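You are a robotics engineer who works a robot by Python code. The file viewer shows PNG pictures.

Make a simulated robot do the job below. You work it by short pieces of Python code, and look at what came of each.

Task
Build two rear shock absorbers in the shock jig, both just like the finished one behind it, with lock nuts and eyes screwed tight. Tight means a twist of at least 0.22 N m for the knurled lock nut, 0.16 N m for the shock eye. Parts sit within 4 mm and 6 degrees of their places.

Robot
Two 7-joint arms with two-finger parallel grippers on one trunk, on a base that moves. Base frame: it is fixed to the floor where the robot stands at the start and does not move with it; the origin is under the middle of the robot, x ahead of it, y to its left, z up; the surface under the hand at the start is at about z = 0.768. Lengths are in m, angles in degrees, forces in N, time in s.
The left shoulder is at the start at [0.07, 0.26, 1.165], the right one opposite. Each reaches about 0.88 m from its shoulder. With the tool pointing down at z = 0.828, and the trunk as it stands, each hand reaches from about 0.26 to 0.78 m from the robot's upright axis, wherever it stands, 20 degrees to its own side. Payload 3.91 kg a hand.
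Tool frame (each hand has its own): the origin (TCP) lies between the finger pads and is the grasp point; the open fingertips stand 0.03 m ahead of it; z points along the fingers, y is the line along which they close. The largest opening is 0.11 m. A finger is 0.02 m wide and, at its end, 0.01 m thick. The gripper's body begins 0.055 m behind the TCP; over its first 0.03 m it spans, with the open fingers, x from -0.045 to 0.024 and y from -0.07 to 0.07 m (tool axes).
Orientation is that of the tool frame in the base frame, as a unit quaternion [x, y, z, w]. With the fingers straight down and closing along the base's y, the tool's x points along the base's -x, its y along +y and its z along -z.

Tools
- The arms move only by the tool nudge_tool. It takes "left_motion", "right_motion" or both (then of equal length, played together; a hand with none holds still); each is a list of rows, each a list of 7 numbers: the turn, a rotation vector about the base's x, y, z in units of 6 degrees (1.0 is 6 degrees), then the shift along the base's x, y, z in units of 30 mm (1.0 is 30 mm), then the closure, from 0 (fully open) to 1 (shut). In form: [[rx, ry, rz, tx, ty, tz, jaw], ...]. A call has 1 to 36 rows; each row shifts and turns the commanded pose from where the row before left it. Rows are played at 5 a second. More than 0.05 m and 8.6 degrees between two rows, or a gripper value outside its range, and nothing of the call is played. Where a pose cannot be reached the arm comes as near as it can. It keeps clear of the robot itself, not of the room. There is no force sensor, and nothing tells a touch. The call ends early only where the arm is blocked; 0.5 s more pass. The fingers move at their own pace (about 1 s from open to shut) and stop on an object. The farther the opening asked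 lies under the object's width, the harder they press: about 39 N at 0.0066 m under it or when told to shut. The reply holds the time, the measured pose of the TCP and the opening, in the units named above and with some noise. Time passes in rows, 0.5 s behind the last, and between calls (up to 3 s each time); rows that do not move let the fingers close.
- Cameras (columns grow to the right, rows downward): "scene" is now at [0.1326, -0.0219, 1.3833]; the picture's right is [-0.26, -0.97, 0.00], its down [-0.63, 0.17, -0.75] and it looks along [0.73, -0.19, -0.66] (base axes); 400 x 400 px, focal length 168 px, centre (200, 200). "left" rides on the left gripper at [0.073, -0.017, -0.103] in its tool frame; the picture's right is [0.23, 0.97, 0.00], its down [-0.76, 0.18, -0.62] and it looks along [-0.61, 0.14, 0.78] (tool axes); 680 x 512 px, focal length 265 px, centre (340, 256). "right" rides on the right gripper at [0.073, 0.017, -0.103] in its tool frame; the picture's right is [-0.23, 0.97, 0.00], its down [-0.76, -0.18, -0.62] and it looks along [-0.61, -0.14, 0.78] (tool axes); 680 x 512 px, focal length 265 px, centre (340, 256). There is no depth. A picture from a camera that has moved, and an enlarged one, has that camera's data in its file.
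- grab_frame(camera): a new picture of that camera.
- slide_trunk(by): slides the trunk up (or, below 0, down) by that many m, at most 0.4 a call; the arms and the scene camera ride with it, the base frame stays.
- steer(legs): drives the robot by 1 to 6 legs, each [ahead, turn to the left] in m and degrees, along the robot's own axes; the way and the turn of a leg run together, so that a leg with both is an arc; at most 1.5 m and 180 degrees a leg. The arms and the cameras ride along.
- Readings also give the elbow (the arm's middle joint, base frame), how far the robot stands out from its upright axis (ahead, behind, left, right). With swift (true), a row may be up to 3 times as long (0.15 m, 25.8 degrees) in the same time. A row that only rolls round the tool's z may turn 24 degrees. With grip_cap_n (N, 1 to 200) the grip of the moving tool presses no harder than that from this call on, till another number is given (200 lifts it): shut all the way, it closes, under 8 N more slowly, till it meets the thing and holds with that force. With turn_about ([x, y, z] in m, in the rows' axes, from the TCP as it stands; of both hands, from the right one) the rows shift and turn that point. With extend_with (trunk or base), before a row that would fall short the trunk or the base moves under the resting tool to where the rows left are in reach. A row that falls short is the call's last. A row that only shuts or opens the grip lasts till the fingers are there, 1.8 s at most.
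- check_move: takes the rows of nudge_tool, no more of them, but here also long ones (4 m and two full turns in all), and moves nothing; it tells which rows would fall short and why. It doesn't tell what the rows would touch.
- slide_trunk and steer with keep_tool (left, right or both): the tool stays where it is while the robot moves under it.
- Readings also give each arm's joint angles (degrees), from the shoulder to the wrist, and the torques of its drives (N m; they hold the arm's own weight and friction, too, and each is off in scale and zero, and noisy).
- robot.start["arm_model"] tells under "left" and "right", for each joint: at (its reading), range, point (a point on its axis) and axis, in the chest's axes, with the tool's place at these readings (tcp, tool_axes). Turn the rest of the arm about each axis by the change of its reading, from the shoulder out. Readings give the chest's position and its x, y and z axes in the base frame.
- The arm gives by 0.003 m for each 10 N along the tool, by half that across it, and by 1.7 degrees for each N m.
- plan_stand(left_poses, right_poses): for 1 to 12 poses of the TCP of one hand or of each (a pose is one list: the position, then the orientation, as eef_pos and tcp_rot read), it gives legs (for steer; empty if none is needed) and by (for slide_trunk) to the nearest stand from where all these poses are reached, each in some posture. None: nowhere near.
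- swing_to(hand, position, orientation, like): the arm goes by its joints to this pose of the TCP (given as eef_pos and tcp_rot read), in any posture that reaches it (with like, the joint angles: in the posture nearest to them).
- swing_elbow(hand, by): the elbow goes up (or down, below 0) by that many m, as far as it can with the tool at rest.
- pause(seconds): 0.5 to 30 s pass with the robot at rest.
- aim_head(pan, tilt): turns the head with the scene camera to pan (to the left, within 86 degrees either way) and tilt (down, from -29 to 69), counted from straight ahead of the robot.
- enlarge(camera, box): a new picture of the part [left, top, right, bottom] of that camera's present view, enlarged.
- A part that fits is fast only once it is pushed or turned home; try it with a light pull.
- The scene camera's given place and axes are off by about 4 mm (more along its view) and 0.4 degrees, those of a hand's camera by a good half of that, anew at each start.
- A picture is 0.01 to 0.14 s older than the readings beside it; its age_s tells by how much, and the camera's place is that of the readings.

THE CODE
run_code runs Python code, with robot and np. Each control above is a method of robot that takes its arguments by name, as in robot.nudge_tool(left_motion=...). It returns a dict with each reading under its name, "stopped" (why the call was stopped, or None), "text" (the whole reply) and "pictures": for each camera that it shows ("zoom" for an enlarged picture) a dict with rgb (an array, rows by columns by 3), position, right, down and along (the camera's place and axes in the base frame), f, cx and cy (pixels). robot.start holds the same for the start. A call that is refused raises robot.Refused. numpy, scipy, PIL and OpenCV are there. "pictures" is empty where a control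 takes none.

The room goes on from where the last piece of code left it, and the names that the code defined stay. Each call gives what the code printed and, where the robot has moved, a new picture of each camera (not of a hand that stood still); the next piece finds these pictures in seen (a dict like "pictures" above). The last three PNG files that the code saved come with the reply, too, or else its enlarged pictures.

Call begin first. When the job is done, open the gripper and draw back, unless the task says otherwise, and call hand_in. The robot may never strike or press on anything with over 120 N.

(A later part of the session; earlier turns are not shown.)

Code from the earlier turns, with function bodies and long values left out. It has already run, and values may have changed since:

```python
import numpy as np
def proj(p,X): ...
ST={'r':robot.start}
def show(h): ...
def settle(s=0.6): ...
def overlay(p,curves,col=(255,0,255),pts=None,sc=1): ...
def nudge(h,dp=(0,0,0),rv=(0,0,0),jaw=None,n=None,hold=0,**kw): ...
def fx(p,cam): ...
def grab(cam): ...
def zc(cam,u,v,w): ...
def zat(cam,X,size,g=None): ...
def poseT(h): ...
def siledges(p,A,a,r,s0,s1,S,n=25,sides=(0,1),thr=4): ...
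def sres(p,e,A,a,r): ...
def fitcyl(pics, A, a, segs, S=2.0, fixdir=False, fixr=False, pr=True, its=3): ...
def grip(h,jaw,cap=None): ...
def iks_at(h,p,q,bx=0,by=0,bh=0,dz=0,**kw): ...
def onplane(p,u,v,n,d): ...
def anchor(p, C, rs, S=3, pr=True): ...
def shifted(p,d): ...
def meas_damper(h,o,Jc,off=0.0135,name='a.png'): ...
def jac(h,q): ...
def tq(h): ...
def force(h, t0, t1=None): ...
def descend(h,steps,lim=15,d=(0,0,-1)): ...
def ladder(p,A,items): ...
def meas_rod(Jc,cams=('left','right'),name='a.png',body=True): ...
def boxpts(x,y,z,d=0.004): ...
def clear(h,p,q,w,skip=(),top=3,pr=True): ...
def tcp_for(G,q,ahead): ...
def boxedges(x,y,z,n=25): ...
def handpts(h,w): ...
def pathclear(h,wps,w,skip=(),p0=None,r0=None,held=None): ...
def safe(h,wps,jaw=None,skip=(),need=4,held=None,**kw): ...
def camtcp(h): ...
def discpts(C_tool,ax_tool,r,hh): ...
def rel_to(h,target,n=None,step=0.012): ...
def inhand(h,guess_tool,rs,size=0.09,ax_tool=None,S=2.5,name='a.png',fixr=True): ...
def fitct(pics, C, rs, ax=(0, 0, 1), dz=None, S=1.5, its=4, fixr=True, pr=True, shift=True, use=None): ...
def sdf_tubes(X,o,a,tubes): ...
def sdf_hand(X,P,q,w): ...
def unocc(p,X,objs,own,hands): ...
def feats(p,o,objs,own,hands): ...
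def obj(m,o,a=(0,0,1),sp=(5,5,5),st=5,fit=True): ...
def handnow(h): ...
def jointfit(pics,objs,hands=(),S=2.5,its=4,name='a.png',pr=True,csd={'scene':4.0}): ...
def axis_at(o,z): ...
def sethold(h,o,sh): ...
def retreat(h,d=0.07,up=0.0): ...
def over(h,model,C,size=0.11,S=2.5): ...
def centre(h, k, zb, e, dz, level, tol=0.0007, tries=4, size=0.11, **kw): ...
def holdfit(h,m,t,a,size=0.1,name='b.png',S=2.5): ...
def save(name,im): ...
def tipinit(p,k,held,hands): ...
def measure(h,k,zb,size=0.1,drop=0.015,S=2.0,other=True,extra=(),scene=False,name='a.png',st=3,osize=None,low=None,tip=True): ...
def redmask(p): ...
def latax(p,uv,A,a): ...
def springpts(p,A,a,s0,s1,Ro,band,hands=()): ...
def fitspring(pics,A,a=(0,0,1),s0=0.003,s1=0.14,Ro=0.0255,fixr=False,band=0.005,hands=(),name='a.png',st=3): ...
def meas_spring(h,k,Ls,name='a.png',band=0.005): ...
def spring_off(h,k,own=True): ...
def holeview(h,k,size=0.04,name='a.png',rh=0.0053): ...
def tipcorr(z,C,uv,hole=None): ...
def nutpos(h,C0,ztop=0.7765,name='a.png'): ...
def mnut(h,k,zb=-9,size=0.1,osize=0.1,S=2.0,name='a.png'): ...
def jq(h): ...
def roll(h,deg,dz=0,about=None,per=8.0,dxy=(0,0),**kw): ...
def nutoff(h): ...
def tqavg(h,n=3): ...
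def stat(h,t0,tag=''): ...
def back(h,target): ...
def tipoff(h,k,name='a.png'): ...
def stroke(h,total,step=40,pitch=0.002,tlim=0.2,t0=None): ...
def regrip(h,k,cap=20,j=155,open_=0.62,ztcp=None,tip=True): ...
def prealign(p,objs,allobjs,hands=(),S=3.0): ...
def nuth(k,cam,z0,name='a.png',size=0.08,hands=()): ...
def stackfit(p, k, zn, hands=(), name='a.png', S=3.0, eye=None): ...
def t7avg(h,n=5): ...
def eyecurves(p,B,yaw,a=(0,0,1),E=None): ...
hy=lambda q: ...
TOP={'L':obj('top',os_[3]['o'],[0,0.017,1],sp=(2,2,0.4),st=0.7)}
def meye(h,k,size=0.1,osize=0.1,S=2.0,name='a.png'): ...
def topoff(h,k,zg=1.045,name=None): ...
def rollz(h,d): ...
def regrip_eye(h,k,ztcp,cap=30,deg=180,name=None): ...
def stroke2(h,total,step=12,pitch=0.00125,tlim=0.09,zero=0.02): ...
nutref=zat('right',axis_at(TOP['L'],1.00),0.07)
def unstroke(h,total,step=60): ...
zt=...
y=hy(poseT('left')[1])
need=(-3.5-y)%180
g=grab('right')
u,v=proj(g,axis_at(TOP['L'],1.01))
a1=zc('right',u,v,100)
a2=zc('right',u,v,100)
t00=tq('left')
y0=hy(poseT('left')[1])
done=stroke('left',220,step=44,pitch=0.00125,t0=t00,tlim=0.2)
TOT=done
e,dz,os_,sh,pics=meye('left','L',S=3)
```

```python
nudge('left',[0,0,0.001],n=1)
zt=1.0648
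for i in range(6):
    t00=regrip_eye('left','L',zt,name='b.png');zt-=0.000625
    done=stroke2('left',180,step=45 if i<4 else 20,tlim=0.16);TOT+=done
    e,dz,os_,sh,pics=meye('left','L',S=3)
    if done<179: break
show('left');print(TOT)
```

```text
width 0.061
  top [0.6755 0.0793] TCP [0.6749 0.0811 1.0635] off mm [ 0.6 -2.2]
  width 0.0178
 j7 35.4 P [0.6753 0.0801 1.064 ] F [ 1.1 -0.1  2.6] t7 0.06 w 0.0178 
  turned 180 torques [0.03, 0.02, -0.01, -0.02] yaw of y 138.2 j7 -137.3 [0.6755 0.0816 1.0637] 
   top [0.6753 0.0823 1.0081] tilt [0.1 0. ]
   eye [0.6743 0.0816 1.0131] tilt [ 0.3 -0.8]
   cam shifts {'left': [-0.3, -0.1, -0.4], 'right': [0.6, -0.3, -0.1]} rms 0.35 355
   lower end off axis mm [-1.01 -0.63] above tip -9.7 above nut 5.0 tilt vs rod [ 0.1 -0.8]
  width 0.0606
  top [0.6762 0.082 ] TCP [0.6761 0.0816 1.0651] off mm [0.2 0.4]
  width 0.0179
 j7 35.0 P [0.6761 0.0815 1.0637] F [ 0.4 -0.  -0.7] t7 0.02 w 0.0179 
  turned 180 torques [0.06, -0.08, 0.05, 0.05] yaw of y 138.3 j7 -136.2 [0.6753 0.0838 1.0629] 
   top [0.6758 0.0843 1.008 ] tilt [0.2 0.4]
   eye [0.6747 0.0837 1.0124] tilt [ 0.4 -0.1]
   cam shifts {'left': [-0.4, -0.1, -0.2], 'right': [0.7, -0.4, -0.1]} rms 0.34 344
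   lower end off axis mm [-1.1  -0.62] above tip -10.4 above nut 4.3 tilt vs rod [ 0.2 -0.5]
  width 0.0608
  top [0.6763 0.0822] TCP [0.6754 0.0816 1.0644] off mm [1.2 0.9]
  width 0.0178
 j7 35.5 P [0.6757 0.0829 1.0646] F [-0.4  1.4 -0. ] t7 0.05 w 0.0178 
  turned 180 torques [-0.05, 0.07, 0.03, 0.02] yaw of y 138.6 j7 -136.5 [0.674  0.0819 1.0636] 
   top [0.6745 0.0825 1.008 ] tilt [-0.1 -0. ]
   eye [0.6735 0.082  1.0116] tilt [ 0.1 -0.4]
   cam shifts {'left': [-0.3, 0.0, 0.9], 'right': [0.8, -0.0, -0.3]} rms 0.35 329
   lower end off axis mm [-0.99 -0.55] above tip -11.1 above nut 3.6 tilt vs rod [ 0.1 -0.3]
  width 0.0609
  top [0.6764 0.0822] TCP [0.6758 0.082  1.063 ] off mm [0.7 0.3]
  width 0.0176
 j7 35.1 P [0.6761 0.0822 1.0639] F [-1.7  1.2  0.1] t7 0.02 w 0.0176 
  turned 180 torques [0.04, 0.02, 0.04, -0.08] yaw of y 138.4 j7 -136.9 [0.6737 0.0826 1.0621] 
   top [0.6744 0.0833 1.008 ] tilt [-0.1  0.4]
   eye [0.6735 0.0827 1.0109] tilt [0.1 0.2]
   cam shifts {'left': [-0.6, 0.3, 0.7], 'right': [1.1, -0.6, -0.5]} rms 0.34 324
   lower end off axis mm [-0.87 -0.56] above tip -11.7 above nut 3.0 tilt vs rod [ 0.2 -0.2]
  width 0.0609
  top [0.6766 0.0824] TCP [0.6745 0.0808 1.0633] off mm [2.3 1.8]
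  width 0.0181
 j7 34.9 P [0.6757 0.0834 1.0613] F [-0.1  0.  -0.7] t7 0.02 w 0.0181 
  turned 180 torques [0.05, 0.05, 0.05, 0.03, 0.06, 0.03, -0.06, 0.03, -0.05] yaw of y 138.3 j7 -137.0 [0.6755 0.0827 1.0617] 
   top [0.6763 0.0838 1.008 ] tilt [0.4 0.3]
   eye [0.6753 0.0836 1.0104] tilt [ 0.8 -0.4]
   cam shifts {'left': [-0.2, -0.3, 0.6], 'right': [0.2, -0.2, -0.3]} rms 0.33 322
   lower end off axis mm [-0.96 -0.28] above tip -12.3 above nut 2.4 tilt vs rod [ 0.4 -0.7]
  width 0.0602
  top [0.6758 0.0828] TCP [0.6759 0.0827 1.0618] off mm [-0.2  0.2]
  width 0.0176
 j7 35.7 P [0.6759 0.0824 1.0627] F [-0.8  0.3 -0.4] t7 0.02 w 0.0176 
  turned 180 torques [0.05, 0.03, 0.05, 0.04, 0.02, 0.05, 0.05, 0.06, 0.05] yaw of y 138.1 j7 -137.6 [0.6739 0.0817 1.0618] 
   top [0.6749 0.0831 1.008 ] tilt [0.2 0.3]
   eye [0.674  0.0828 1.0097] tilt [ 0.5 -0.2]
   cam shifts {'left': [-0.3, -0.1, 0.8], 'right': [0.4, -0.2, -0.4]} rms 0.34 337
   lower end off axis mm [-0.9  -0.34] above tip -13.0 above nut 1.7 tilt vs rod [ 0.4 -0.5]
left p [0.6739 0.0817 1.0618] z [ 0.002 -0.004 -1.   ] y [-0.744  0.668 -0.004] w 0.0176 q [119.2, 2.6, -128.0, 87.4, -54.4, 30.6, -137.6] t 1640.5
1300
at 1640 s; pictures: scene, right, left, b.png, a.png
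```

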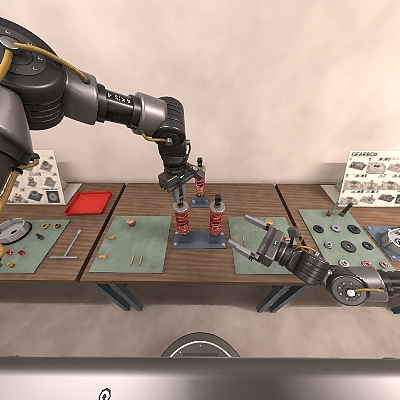

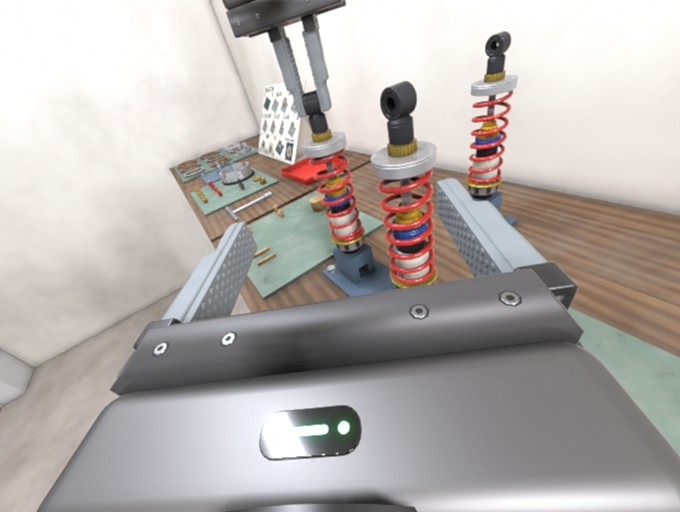

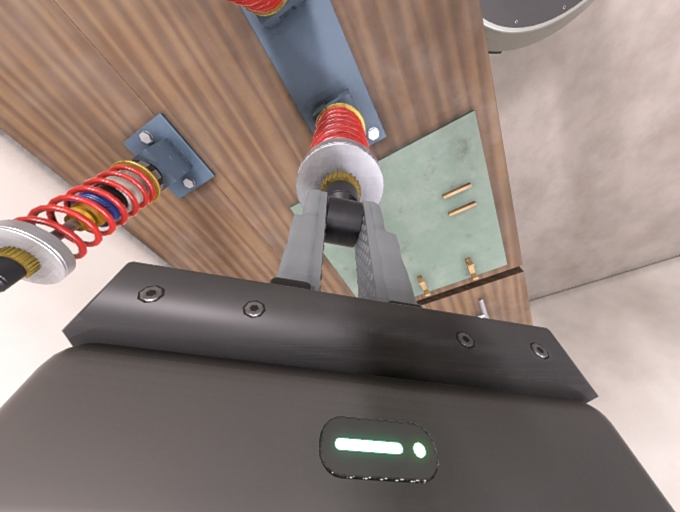

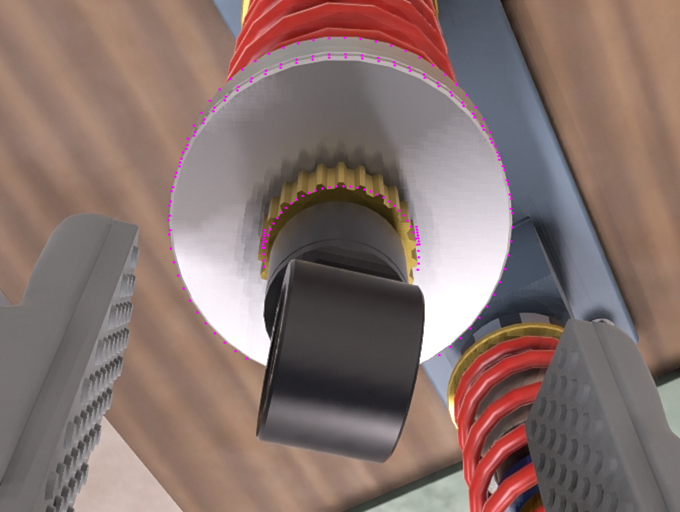

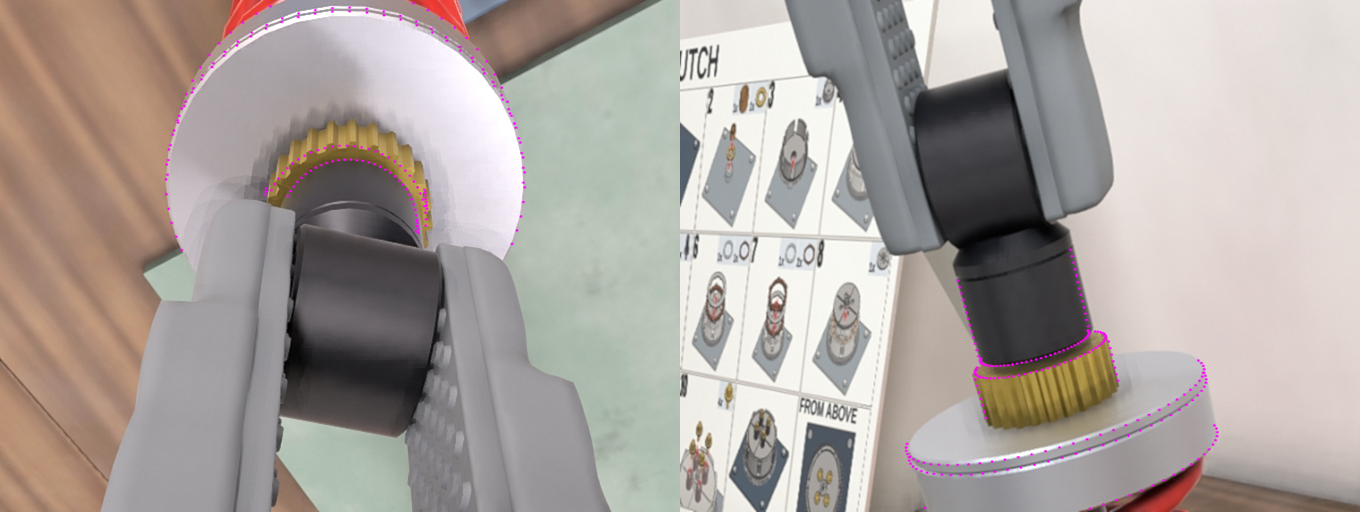

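```python
t00=regrip_eye('left','L',zt,name='b.png')
Z7L=t7avg('left',6)[0];print('zero',Z7L)
done=stroke2('left',96,step=12,tlim=0.16);TOT+=done
for i in range(14):
    y=(hy(poseT('left')[1])+90)%180-90
    s=5 if y>12 else 2.5
    roll('left',-s);TOT+=s;a0=-(tq('left')[6]-Z7L);m=-(t7avg('left',3)[0]-Z7L);y=(hy(poseT('left')[1])+90)%180-90
    print(TOT,'yaw %.1f first %.2f avg %.2f w %.4f'%(y,a0,m,ST['r']['left_grip_width']),poseT('left')[0])
    if m>0.35 or y<0.8: break
e,dz,os_,sh,pics=meye('left','L',S=3)
```

```text
width 0.0607
  top [0.6753 0.0826] TCP [0.6741 0.082  1.0622] off mm [1.1 0.7]
  width 0.0179
 j7 34.9 P [0.6751 0.0821 1.0613] F [-0.2  0.  -1. ] t7 0.04 w 0.0179 
zero 0.03333333333333333
  turned 96 torques [0.03, -0.0, -0.01, 0.04, 0.03, 0.02, 0.03, -0.0] yaw of y -137.7 j7 -53.7 [0.6759 0.0821 1.061 ] 
1401 yaw 37.3 first 0.05 avg 0.03 w 0.0179 [0.6761 0.0822 1.06  ]
1406 yaw 32.2 first 0.04 avg 0.04 w 0.0179 [0.6765 0.0815 1.0605]
1411 yaw 27.2 first 0.00 avg -0.02 w 0.0179 [0.6761 0.0819 1.0606]
1416 yaw 22.2 first 0.04 avg 0.03 w 0.0179 [0.6756 0.0822 1.0608]
1421 yaw 17.2 first 0.04 avg -0.00 w 0.0179 [0.6754 0.082  1.06  ]
1426 yaw 12.3 first 0.03 avg 0.03 w 0.0179 [0.6759 0.0808 1.0606]
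1431 yaw 7.2 first 0.05 avg 0.01 w 0.0179 [0.6764 0.0813 1.0612]
1433.5 yaw 4.6 first 0.08 avg 0.03 w 0.0179 [0.6754 0.0816 1.0605]
1436.0 yaw 2.1 first 0.09 avg 0.07 w 0.0179 [0.6754 0.0806 1.0605]
1438.5 yaw -0.3 first 0.06 avg 0.07 w 0.0179 [0.6762 0.0809 1.0609]
   top [0.6764 0.0828 1.0079] tilt [ 0.2 -0. ]
   eye [0.6742 0.0801 1.0081] tilt [0.3 0.5]
   cam shifts {'left': [-0.5, 0.8, 0.9], 'right': [0.8, -0.6, -0.2]} rms 0.36 268
   lower end off axis mm [-2.18 -2.75] above tip -14.6 above nut 0.1 tilt vs rod [0.1 0.6]
at 1678 s; pictures: scene, left, b.png, a.png
```

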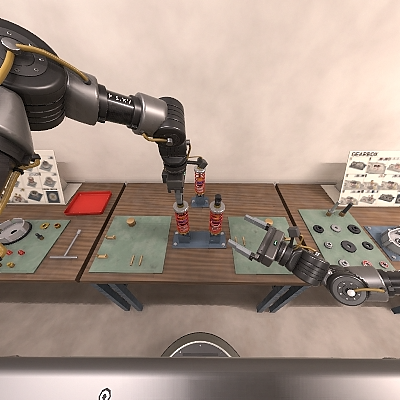

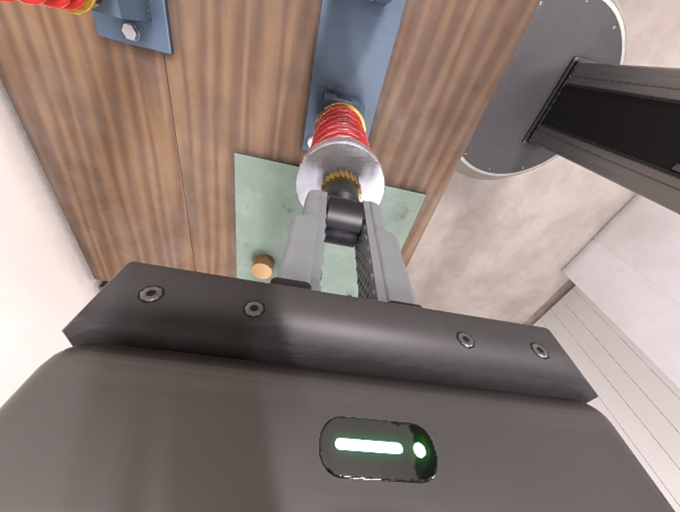

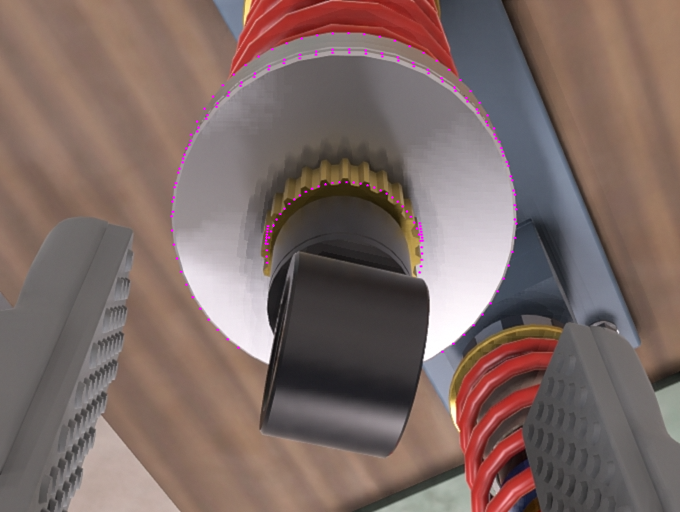

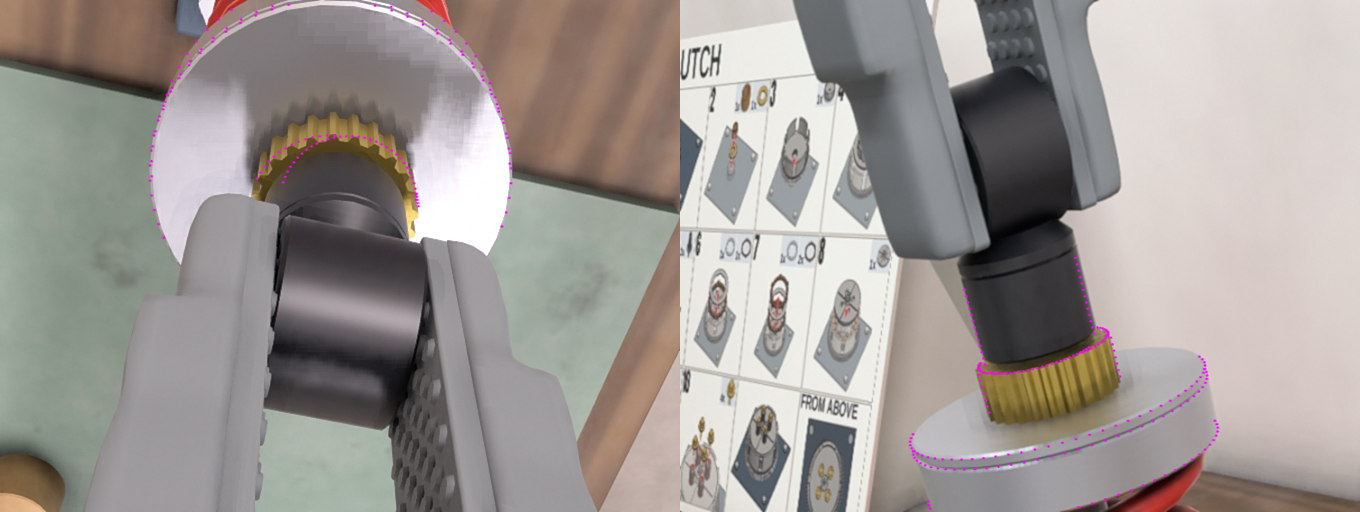

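```python
for i in range(20):
    roll('left',-2.5);TOT+=2.5;a0=-(tq('left')[6]-Z7L);m=-(t7avg('left',3)[0]-Z7L);y=(hy(poseT('left')[1])+90)%180-90
    print(TOT,'yaw %.1f first %.2f avg %.2f w %.4f'%(y,a0,m,ST['r']['left_grip_width']),poseT('left')[0])
    if m>0.27: break
```

```text
1441.0 yaw -2.6 first 0.16 avg 0.14 w 0.0179 [0.676  0.081  1.0601]
1443.5 yaw -4.9 first 0.16 avg 0.12 w 0.0179 [0.6762 0.0822 1.0606]
1446.0 yaw -7.3 first 0.19 avg 0.16 w 0.0179 [0.6751 0.0817 1.0602]
1448.5 yaw -9.7 first 0.23 avg 0.23 w 0.0179 [0.6764 0.0804 1.0605]
1451.0 yaw -12.7 first 0.25 avg 0.24 w 0.0179 [0.6769 0.0806 1.0608]
1453.5 yaw -14.7 first 0.28 avg 0.25 w 0.0179 [0.6763 0.0813 1.061 ]
1456.0 yaw -17.3 first 0.33 avg 0.28 w 0.0179 [0.6754 0.0811 1.0607]
at 1692 s; pictures: scene, left
```

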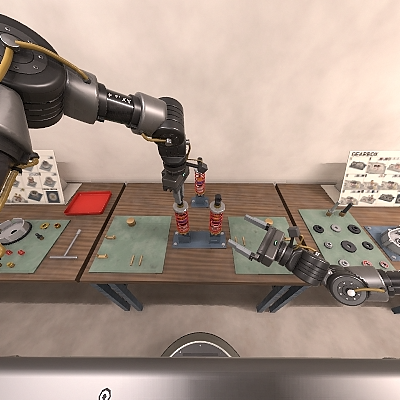

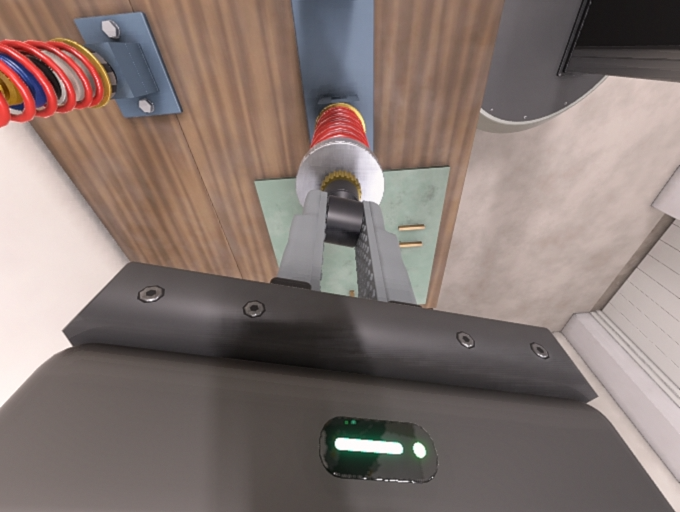

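```python
TOT=0
for i in range(8):
    roll('left',5);TOT+=5
print(tq('left')[6],jq('left')[6])
TOT+=unstroke('left',210,step=70)
zt=1.0618
for i in range(7):
    t00=regrip_eye('left','L',zt,deg=-180,name='b.png');zt+=0.000625
    nudge('left',[0,0,0.001],n=1)
    done=unstroke('left',180,step=90);TOT+=done
    e,dz,os_,sh,pics=meye('left','L',S=3,name=None)
    assert done>179
print(TOT)
e,dz,os_,sh,pics=meye('left','L',S=3)
```

```text
0.08 -76.5
  turned back 210 [0.08, 0.11, 0.09] yaw of y 52.3 j7 128.7 [0.6757 0.0807 1.0613] 
  width 0.0606
  top [0.6754 0.0838] TCP [0.6759 0.0816 1.061 ] off mm [-0.3  2.6]
  width 0.018
 j7 -44.0 P [0.6755 0.0849 1.0613] F [-0.4  1.8  0.1] t7 0.04 w 0.018 
  turned back 180 [0.07, -0.02] yaw of y 52.2 j7 129.1 [0.6754 0.0815 1.0621] 
   top [0.6761 0.082  1.008 ] tilt [ 0.3 -0. ]
   eye [0.6755 0.0827 1.0104] tilt [ 0.7 -0.5]
   cam shifts {'left': [-0.7, 1.0, 0.6], 'right': [0.4, -0.9, -0.2]} rms 0.35 355
   lower end off axis mm [-0.61  0.65] above tip -12.3 above nut 2.4 tilt vs rod [ 0.5 -0.5]
  width 0.0601
  top [0.6756 0.0808] TCP [0.676  0.0824 1.0637] off mm [-0.3 -1.8]
  width 0.018
 j7 -43.0 P [0.6752 0.0798 1.0621] F [ 1.  -0.6 -0.8] t7 0.05 w 0.018 
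  turned back 180 [0.07, 0.07] yaw of y 52.1 j7 129.3 [0.675  0.0825 1.0626] 
   top [0.6752 0.0822 1.0082] tilt [0.2 0.3]
   eye [0.6754 0.0822 1.0083] tilt [0. 0.]
   cam shifts {'left': [-0.6, 0.3, 0.9], 'right': [0.5, -0.6, -1.1]} rms 0.33 301
   lower end off axis mm [ 0.19 -0.02] above tip -14.6 above nut 0.1 tilt vs rod [-0.2 -0.3]
  width 0.0608
  top [0.6752 0.0825] TCP [0.675  0.0811 1.0632] off mm [0.1 1.6]
  width 0.0177
 j7 -44.0 P [0.6753 0.083  1.0636] F [-0.3  0.5 -0.3] t7 0.05 w 0.0177 
  turned back 180 [0.07, 0.07] yaw of y 52.3 j7 129.6 [0.6743 0.0831 1.0648] 
   top [0.6756 0.0837 1.0082] tilt [-0.1  0.2]
   eye [0.6749 0.0843 1.012 ] tilt [ 0.3 -0.4]
   cam shifts {'left': [0.2, 0.4, 0.2], 'right': [-0.4, -0.8, -0.5]} rms 0.33 346
   lower end off axis mm [-0.69  0.62] above tip -10.9 above nut 3.8 tilt vs rod [ 0.3 -0.7]
  width 0.0607
  top [0.6757 0.0833] TCP [0.6751 0.083  1.0648] off mm [0.8 0.6]
  width 0.0182
 j7 -43.1 P [0.6757 0.0819 1.0627] F [-0.3 -0.   2.3] t7 0.07 w 0.0182 
  turned back 180 [0.01, 0.03] yaw of y 52.3 j7 129.1 [0.6747 0.0828 1.0634] 
   top [0.6749 0.0836 1.0082] tilt [0.1 0.5]
   eye [0.6747 0.0838 1.0103] tilt [-0.9  0.2]
   cam shifts {'left': [-0.5, -0.1, 0.4], 'right': [0.6, -0.0, -0.9]} rms 0.34 327
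   lower end off axis mm [-0.24  0.22] above tip -12.6 above nut 2.1 tilt vs rod [-1.  -0.3]
  width 0.0602
  top [0.6743 0.0839] TCP [0.674  0.0825 1.0647] off mm [0.2 1.5]
  width 0.0178
 j7 -43.9 P [0.6742 0.0845 1.0632] F [-0.7  0.1  2.2] t7 0.05 w 0.0178 
  turned back 180 [-0.02, 0.08] yaw of y 52.3 j7 129.3 [0.6753 0.0813 1.0646] 
   top [0.6748 0.0822 1.0083] tilt [0.3 0.5]
   eye [0.6752 0.0821 1.0134] tilt [-0.7  0.1]
   cam shifts {'left': [0.3, -0.0, -0.2], 'right': [-0.2, 0.2, -1.0]} rms 0.34 307
   lower end off axis mm [ 0.39 -0.09] above tip -9.6 above nut 5.1 tilt vs rod [-1.  -0.4]
  width 0.0608
  top [0.6757 0.0833] TCP [0.6755 0.0815 1.0655] off mm [0.1 2.2]
  width 0.0179
 j7 -43.8 P [0.6755 0.0832 1.0645] F [ 0.4  0.1 -0.3] t7 0.03 w 0.0179 
  turned back 180 [0.0, 0.07] yaw of y 52.2 j7 128.8 [0.6749 0.0813 1.0642] 
   top [0.6752 0.0816 1.008 ] tilt [0.2 0.3]
   eye [0.6751 0.082  1.0113] tilt [-0.8 -0.4]
   cam shifts {'left': [-0.3, 0.3, 1.0], 'right': [0.3, -0.0, -0.6]} rms 0.34 340
   lower end off axis mm [-0.11  0.32] above tip -11.4 above nut 3.3 tilt vs rod [-0.9 -0.8]
  width 0.0602
  top [0.6764 0.0826] TCP [0.6758 0.0805 1.0654] off mm [0.7 2.1]
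  width 0.0182
 j7 -44.5 P [0.675  0.0835 1.0646] F [ 0.3  0.3 -0.4] t7 0.01 w 0.0182 
  turned back 180 [0.01, -0.02] yaw of y 52.3 j7 129.3 [0.6749 0.0824 1.0656] 
   top [0.6764 0.0834 1.008 ] tilt [0.1 0.4]
   eye [0.6754 0.084  1.0144] tilt [ 0.3 -0.8]
   cam shifts {'left': [-0.1, 0.6, 0.5], 'right': [0.0, -0.9, -0.3]} rms 0.32 367
   lower end off axis mm [-1.02  0.62] above tip -8.3 above nut 6.4 tilt vs rod [ 0.2 -1.2]
1510
   top [0.6765 0.0836 1.008 ] tilt [0.1 0.4]
   eye [0.6754 0.0842 1.0144] tilt [ 0.3 -1. ]
   cam shifts {'left': [-0.0, 0.7, 0.5], 'right': [-0.1, -1.0, -0.2]} rms 0.33 360
   lower end off axis mm [-1.1   0.61] above tip -8.2 above nut 6.5 tilt vs rod [ 0.2 -1.5]
at 1811 s; pictures: scene, left, b.png, a.png
```

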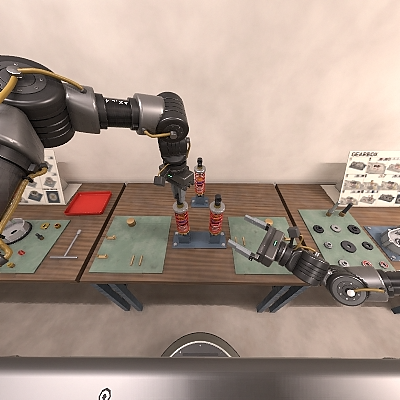

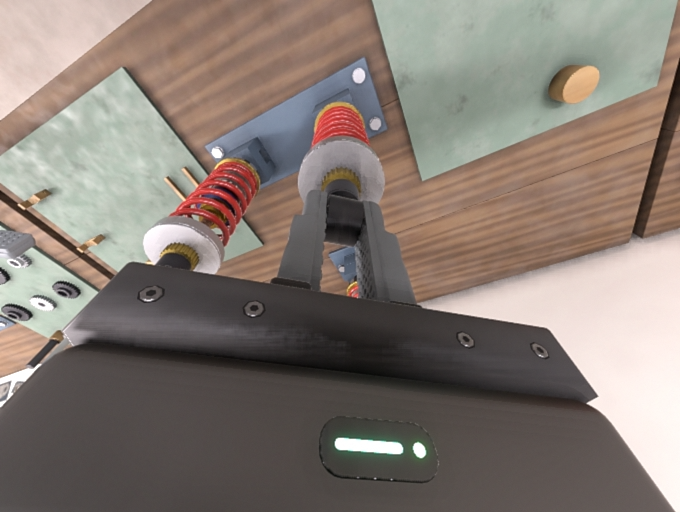

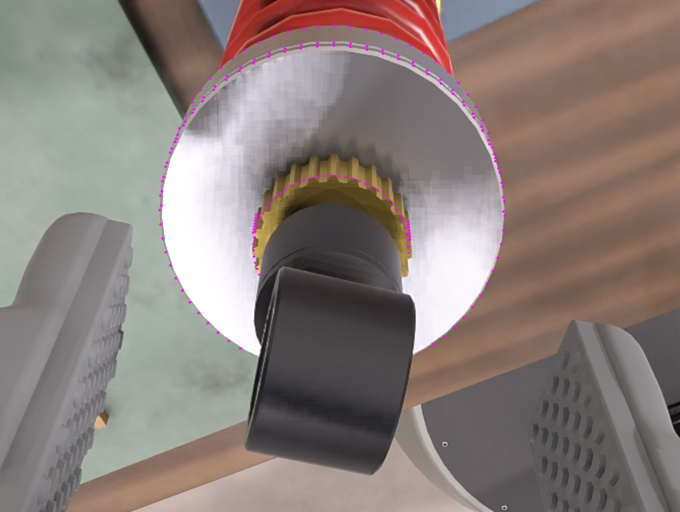

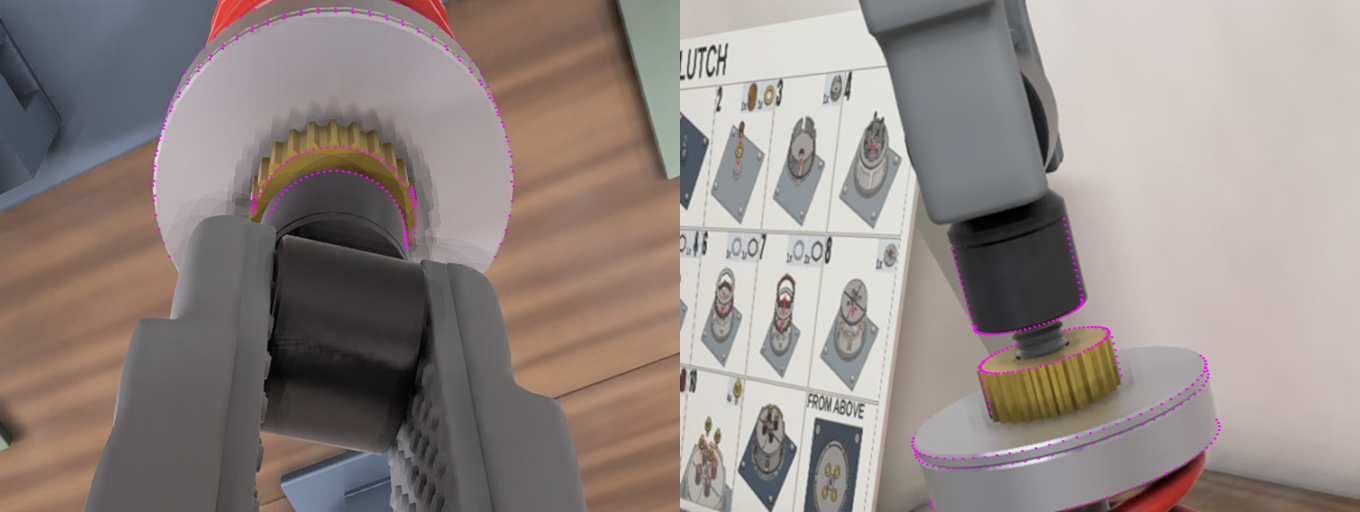

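```python
t00=tq('left')
for i in range(2):
    nudge('left',[0,0,0.0025],n=1);stat('left',t00)
e,dz,os_,sh,pics=meye('left','L',S=3,name=None)
assert dz>0.009
roll('left',7-hy(poseT('left')[1]));settle(0.5)
e,dz,os_,sh,pics=meye('left','L',S=3);show('left');print(hy(poseT('left')[1]))
```

```text
j7 129.1 P [0.6743 0.0824 1.0684] F [-0.4  0.2  0.8] t7 0.05 w 0.0182 
 j7 128.9 P [0.675  0.0823 1.071 ] F [-0.3 -0.1 -0.3] t7 0.07 w 0.0182 
   top [0.6762 0.0838 1.008 ] tilt [0.1 0.6]
   eye [0.6758 0.084  1.0194] tilt [ 0.3 -0.9]
   cam shifts {'left': [0.3, 0.7, 0.2], 'right': [-0.4, -1.0, -0.0]} rms 0.33 369
   lower end off axis mm [-0.48  0.1 ] above tip -3.3 above nut 11.4 tilt vs rod [ 0.2 -1.5]
   top [0.6758 0.0827 1.008 ] tilt [0.2 0.7]
   eye [0.6753 0.0827 1.0197] tilt [ 0.5 -0.5]
   cam shifts {'left': [-0.2, 0.8, 0.9], 'right': [0.3, -0.8, -0.6]} rms 0.33 374
   lower end off axis mm [-0.53 -0.09] above tip -3.0 above nut 11.7 tilt vs rod [ 0.3 -1.3]
left p [0.6752 0.0821 1.071 ] z [ 0.001  0.    -1.   ] y [0.992 0.125 0.001] w 0.0182 q [116.9, 4.4, -121.1, 85.6, -63.2, 28.8, 87.5] t 1815.0
7.163707394371327
at 1815 s; pictures: scene, left, a.png
```

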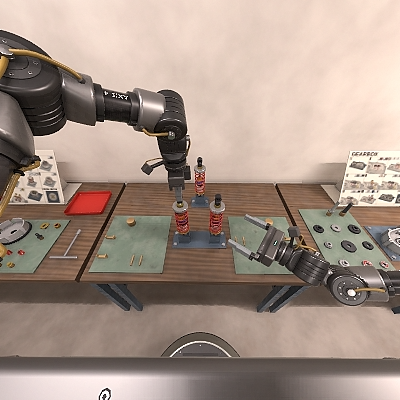

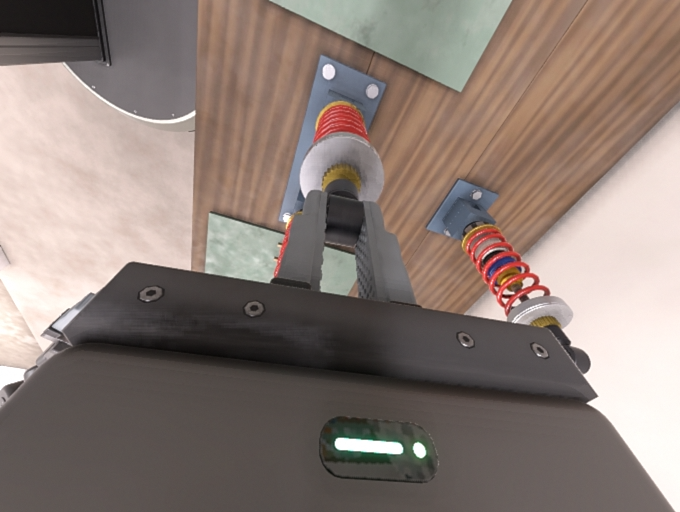

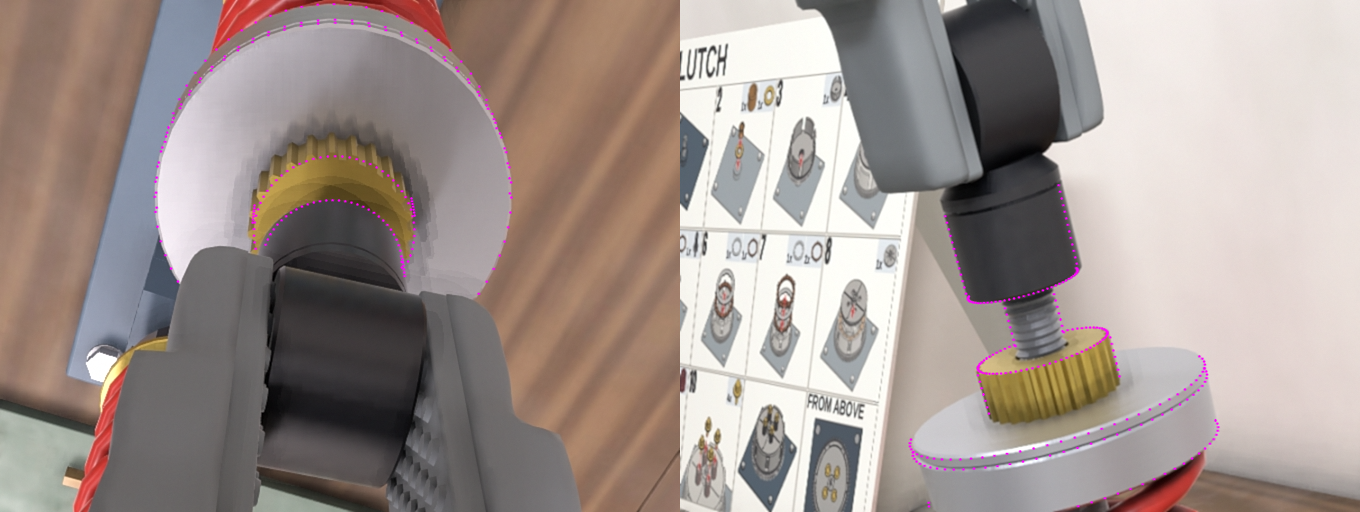

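```python
nudge('left',[0.0002,-0.0003,-0.002],rv=(-0.4,0,0),n=2,turn_about=[0,0,-0.052]);settle(0.5)
t00=tq('left')
for i in range(8):
    nudge('left',[0,0,-0.0012],n=1);w=stat('left',t00)
    if w[2]<-4: break
e,dz,os_,sh,pics=meye('left','L',S=3,name=None);y0=hy(poseT('left')[1]);print(y0)
assert dz<0.0068
done=stroke('left',230,step=46,pitch=0.00125,t0=t00,tlim=0.2);TOT=done
e,dz,os_,sh,pics=meye('left','L',S=3);show('left')
```

```text
j7 87.5 P [0.676  0.0821 1.0677] F [ 0.7 -0.6 -1. ] t7 0.00 w 0.0182 
 j7 87.4 P [0.676  0.082  1.0673] F [ 1.4 -1.  -1.3] t7 0.02 w 0.0182 
 j7 87.4 P [0.6756 0.0824 1.0651] F [ 1.3 -1.  -2.1] t7 0.04 w 0.0182 
 j7 87.4 P [0.6755 0.0822 1.0651] F [ 1.4 -1.4 -5.2] t7 0.01 w 0.0182 
   top [0.6763 0.0816 1.008 ] tilt [0.4 0.6]
   eye [0.6761 0.0822 1.014 ] tilt [ 0.5 -0.1]
   cam shifts {'left': [-0.7, 0.6, 0.9], 'right': [0.6, -0.6, -0.8]} rms 0.33 368
   lower end off axis mm [-0.26  0.48] above tip -8.7 above nut 6.0 tilt vs rod [ 0.1 -0.7]
7.328871866639593
46 j7 45.0 P [0.6763 0.0819 1.065 ] F [ 1.5  0.9 -6.1] t7 -0.01 w 0.0182 
92 j7 -1.9 P [0.6757 0.0818 1.0648] F [ 1.3  0.9 -6.1] t7 -0.01 w 0.0182 
138 j7 -46.8 P [0.6753 0.0823 1.0646] F [ 0.5  1.1 -5.3] t7 -0.03 w 0.0182 
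184 j7 -93.1 P [0.675  0.0835 1.0647] F [ 0.5  1.5 -2.6] t7 0.03 w 0.0182 
230 j7 -138.0 P [0.6747 0.0807 1.0653] F [ 2.6  1.4 -2.4] t7 -0.01 w 0.0182 
   top [0.6759 0.0817 1.008 ] tilt [0.3 0.2]
   eye [0.6749 0.081  1.0135] tilt [ 0.2 -0.8]
   cam shifts {'left': [-0.1, -0.1, 0.8], 'right': [0.2, 0.1, -0.4]} rms 0.34 344
   lower end off axis mm [-0.94 -0.71] above tip -9.2 above nut 5.5 tilt vs rod [-0.1 -1. ]
left p [0.6747 0.0807 1.0653] z [ 0.006  0.008 -1.   ] y [-0.731  0.682  0.001] w 0.0182 q [120.4, 1.7, -129.6, 87.5, -53.1, 31.5, -138.0] t 1826.1
at 1826 s; pictures: scene, left, a.png
```

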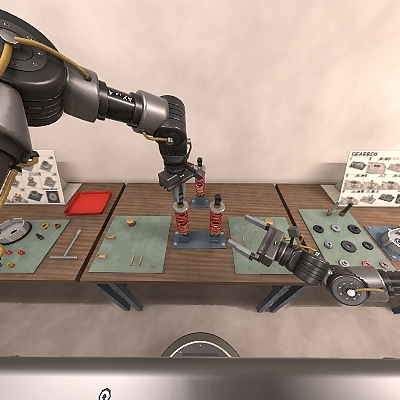

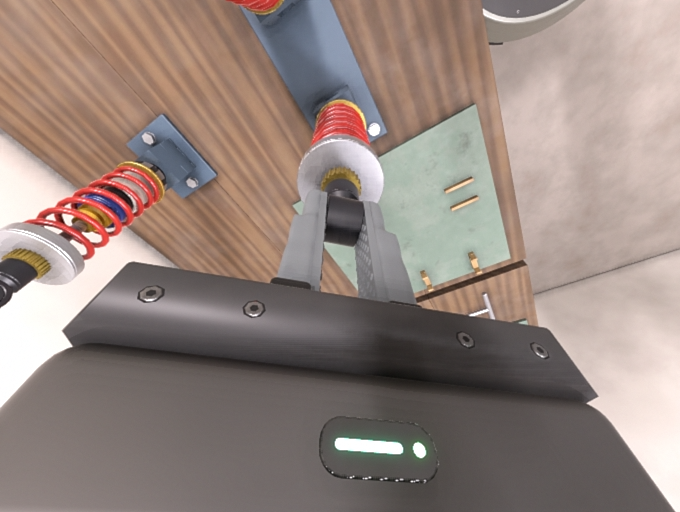

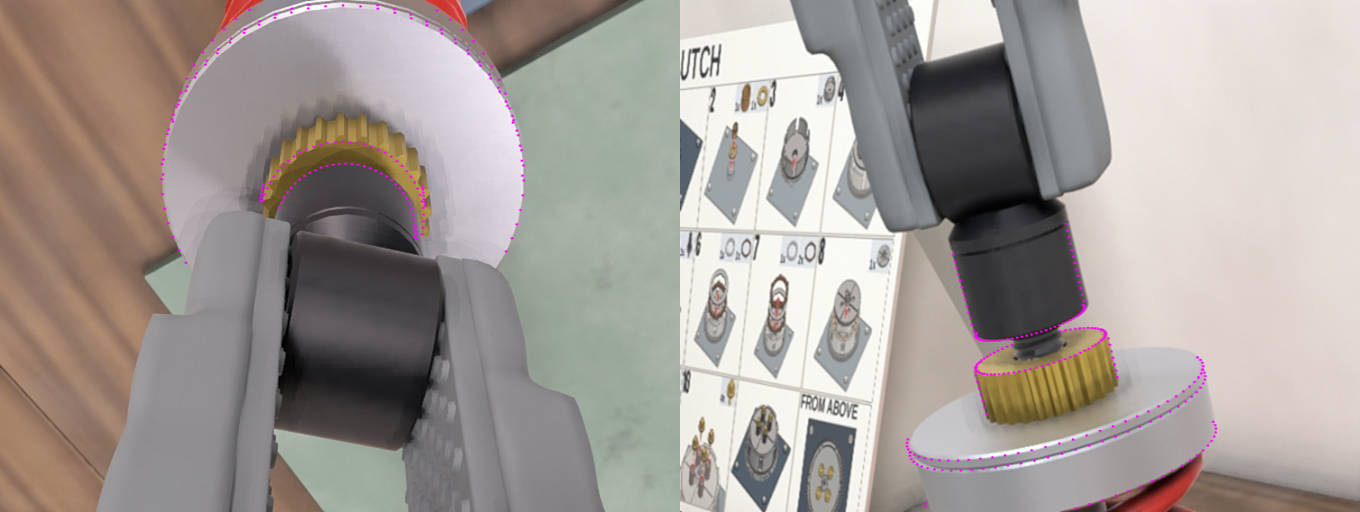

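```python
zt=1.0648
for i in range(6):
    t00=regrip_eye('left','L',zt,name='b.png');zt-=0.000625
    done=stroke2('left',180,step=60 if i<5 else 20,tlim=0.16);TOT+=done
    assert done>179
e,dz,os_,sh,pics=meye('left','L',S=3,name=None)
t00=regrip_eye('left','L',zt,name='b.png')
Z7L=t7avg('left',6)[0];print('zero',Z7L)
done=stroke2('left',84,step=12,tlim=0.16);TOT+=done
for i in range(18):
    y=(hy(poseT('left')[1])+90)%180-90
    s=5 if y>17 else 2.5
    roll('left',-s);TOT+=s;a0=-(tq('left')[6]-Z7L);m=-(t7avg('left',3)[0]-Z7L);y=(hy(poseT('left')[1])+90)%180-90
    print(TOT,'yaw %.1f first %.2f avg %.2f w %.4f'%(y,a0,m,ST['r']['left_grip_width']),poseT('left')[0])
    if m>0.36 or y<1.2: break
e,dz,os_,sh,pics=meye('left','L',S=3)
```

```text
width 0.0608
  top [0.6763 0.0813] TCP [0.6761 0.0819 1.0646] off mm [ 0.2 -1.1]
  width 0.018
 j7 33.7 P [0.675  0.0813 1.0642] F [-0.   0.5 -0. ] t7 0.02 w 0.018 
  turned 180 torques [0.01, 0.05, 0.03] yaw of y 136.9 j7 -138.3 [0.6755 0.0816 1.0632] 
  width 0.0605
  top [0.6748 0.0816] TCP [0.675  0.0834 1.0648] off mm [-0.3 -1.8]
  width 0.0178
 j7 33.5 P [0.6756 0.0809 1.0636] F [ 0.1 -0.1 -0.3] t7 0.00 w 0.0178 
  turned 180 torques [0.03, -0.01, 0.02] yaw of y 136.7 j7 -139.1 [0.6758 0.0803 1.0634] 
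  width 0.0608
  top [0.677  0.0796] TCP [0.6766 0.0815 1.0642] off mm [ 0.6 -2.5]
  width 0.0178
 j7 34.3 P [0.6756 0.0792 1.0642] F [ 1.9 -1.4 -0.4] t7 0.02 w 0.0178 
  turned 180 torques [0.04, 0.02, 0.02] yaw of y 136.9 j7 -138.7 [0.6765 0.0815 1.0638] 
  width 0.0603
  top [0.6752 0.0799] TCP [0.6747 0.0824 1.0625] off mm [ 0.6 -2.8]
  width 0.0178
 j7 33.6 P [0.6748 0.0788 1.0643] F [ 0.5 -0.9 -0.2] t7 0.03 w 0.0178 
  turned 180 torques [0.01, -0.07, 0.01] yaw of y 137.0 j7 -137.9 [0.6761 0.0811 1.0633] 
  width 0.0606
  top [0.6747 0.0781] TCP [0.6753 0.0815 1.0638] off mm [-0.6 -4. ]
  width 0.0181
 j7 34.7 P [0.6754 0.0782 1.0615] F [ 0.9 -1.2  2.6] t7 0.00 w 0.0181 
  turned 180 torques [0.01, -0.05, 0.03] yaw of y 136.8 j7 -138.1 [0.6752 0.0802 1.0614] 
  width 0.0602
  top [0.6756 0.0822] TCP [0.6752 0.0819 1.0638] off mm [0.3 0.4]
  width 0.0178
 j7 33.8 P [0.6755 0.083  1.0609] F [-0.6  0.7  2.6] t7 0.05 w 0.0178 
  turned 180 torques [0.07, 0.05, -0.0, 0.03, 0.06, 0.04, 0.03, 0.02, -0.03] yaw of y 136.8 j7 -138.3 [0.6735 0.0804 1.0606] 
   top [0.6752 0.0816 1.008 ] tilt [ 0.  -0.2]
   eye [0.674  0.0809 1.0101] tilt [-0.  -0.1]
   cam shifts {'left': [0.3, 0.3, 0.3], 'right': [-0.3, -0.2, -0.4]} rms 0.32 309
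   lower end off axis mm [-1.19 -0.69] above tip -12.6 above nut 2.1 tilt vs rod [-0.1  0.1]
  width 0.0603
  top [0.6764 0.0785] TCP [0.6759 0.0799 1.0616] off mm [ 0.6 -2. ]
  width 0.0176
 j7 33.4 P [0.6754 0.0787 1.0597] F [ 1.9 -1.  -0.2] t7 0.01 w 0.0176 
zero 0.02666666666666667
  turned 84 torques [-0.02, 0.04, 0.06, 0.03, 0.04, 0.02, -0.0] yaw of y -127.1 j7 -43.7 [0.6747 0.0802 1.06  ] 
1399 yaw 48.0 first 0.04 avg 0.01 w 0.0176 [0.6751 0.0802 1.0602]
1404 yaw 42.8 first 0.04 avg 0.01 w 0.0176 [0.6749 0.0809 1.0602]
1409 yaw 37.8 first 0.04 avg 0.01 w 0.0176 [0.6755 0.0814 1.0609]
1414 yaw 32.8 first 0.04 avg 0.01 w 0.0176 [0.6756 0.0812 1.0611]
1419 yaw 28.0 first 0.06 avg 0.03 w 0.0176 [0.6756 0.0816 1.0593]
1424 yaw 23.0 first 0.11 avg 0.06 w 0.0176 [0.6756 0.0815 1.0599]
1429 yaw 18.3 first 0.21 avg 0.14 w 0.0176 [0.6763 0.081  1.0603]
1434 yaw 13.2 first 0.25 avg 0.20 w 0.0176 [0.6756 0.0805 1.0599]
1436.5 yaw 10.9 first 0.28 avg 0.23 w 0.0176 [0.6749 0.0813 1.0596]
1439.0 yaw 8.6 first 0.33 avg 0.26 w 0.0176 [0.6762 0.0816 1.059 ]
1441.5 yaw 5.9 first 0.31 avg 0.28 w 0.0176 [0.6758 0.0813 1.06  ]
1444.0 yaw 3.4 first 0.27 avg 0.28 w 0.0176 [0.6762 0.0814 1.059 ]
1446.5 yaw 0.9 first 0.31 avg 0.29 w 0.0176 [0.6764 0.0819 1.0593]
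   top [0.6764 0.0808 1.008 ] tilt [ 0.4 -0.2]
   eye [0.6749 0.0789 1.0079] tilt [0.2 0.4]
   cam shifts {'left': [-0.2, 0.8, 1.0], 'right': [0.4, -0.7, -0.9]} rms 0.36 258
   lower end off axis mm [-1.51 -1.89] above tip -14.8 above nut -0.1 tilt vs rod [-0.1  0.6]
at 1967 s; pictures: scene, left, b.png, a.png
```

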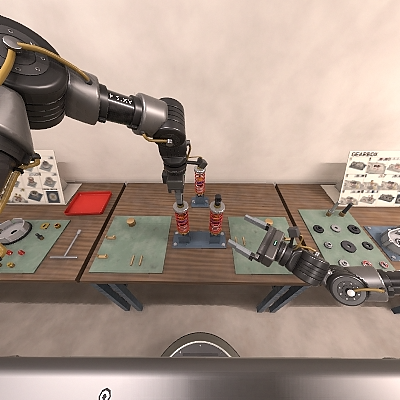

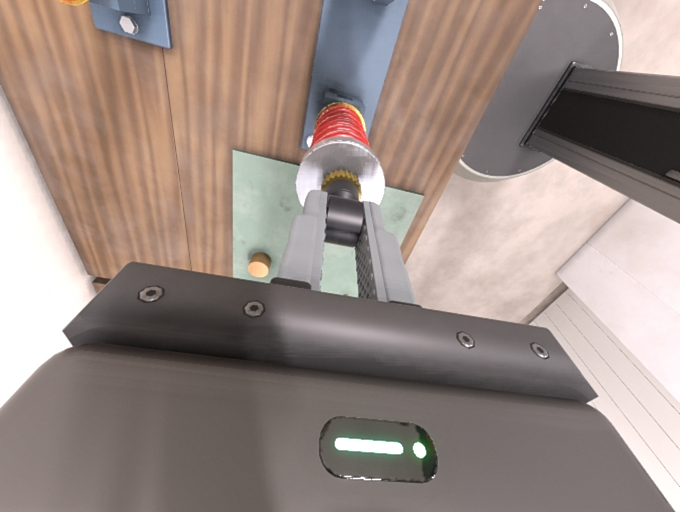

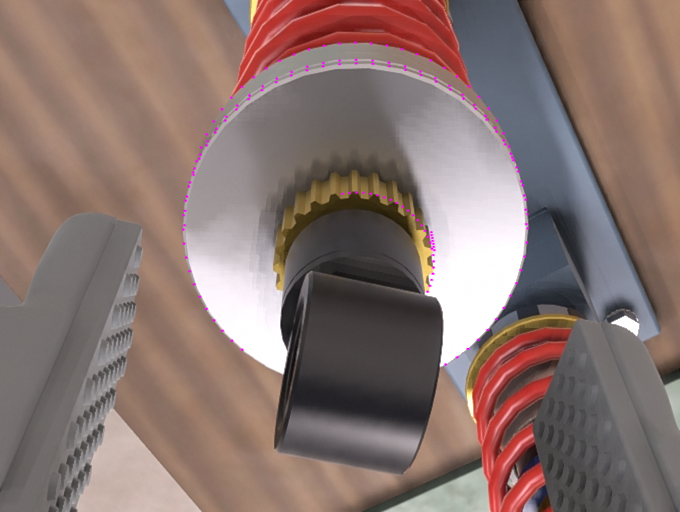

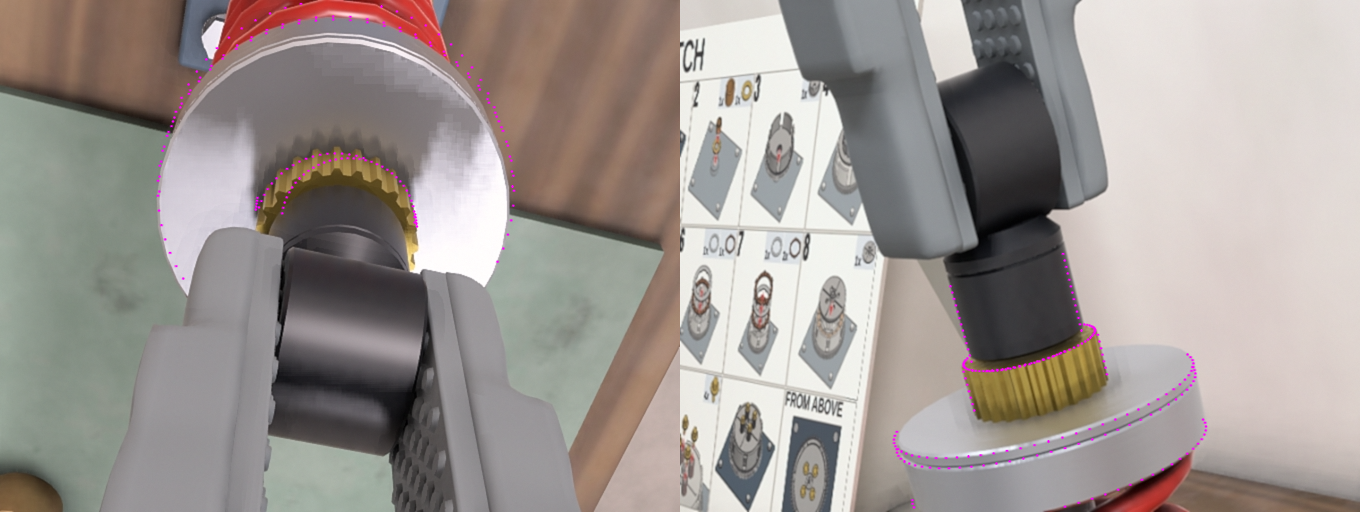

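```python
roll('left',1.0,dxy=(-0.0005,0.0008));grip('left',0.45);settle(0.5)
nudge('left',[0,0,0.04],n=3);settle(1.5)
d=topoff('left','L')
p2=zat('left',axis_at(TOP['L'],1.035),0.08)
Bx=axis_at(TOP['L'],1.008)
r2=zat('right',axis_at(TOP['L'],1.00),0.07)
save('a.png',np.hstack([overlay(p2,eyecurves(p2,Bx,0,a=TOP['L']['a'])[:4]),p2['rgb']]))
save('b.png',np.hstack([nutref['rgb'],r2['rgb']]))
```

```text
width 0.0609
  top [0.6755 0.0838] TCP [0.6744 0.0829 1.1003] off mm [1.  1.3]
at 1972 s; pictures: scene, left, a.png, b.png
```

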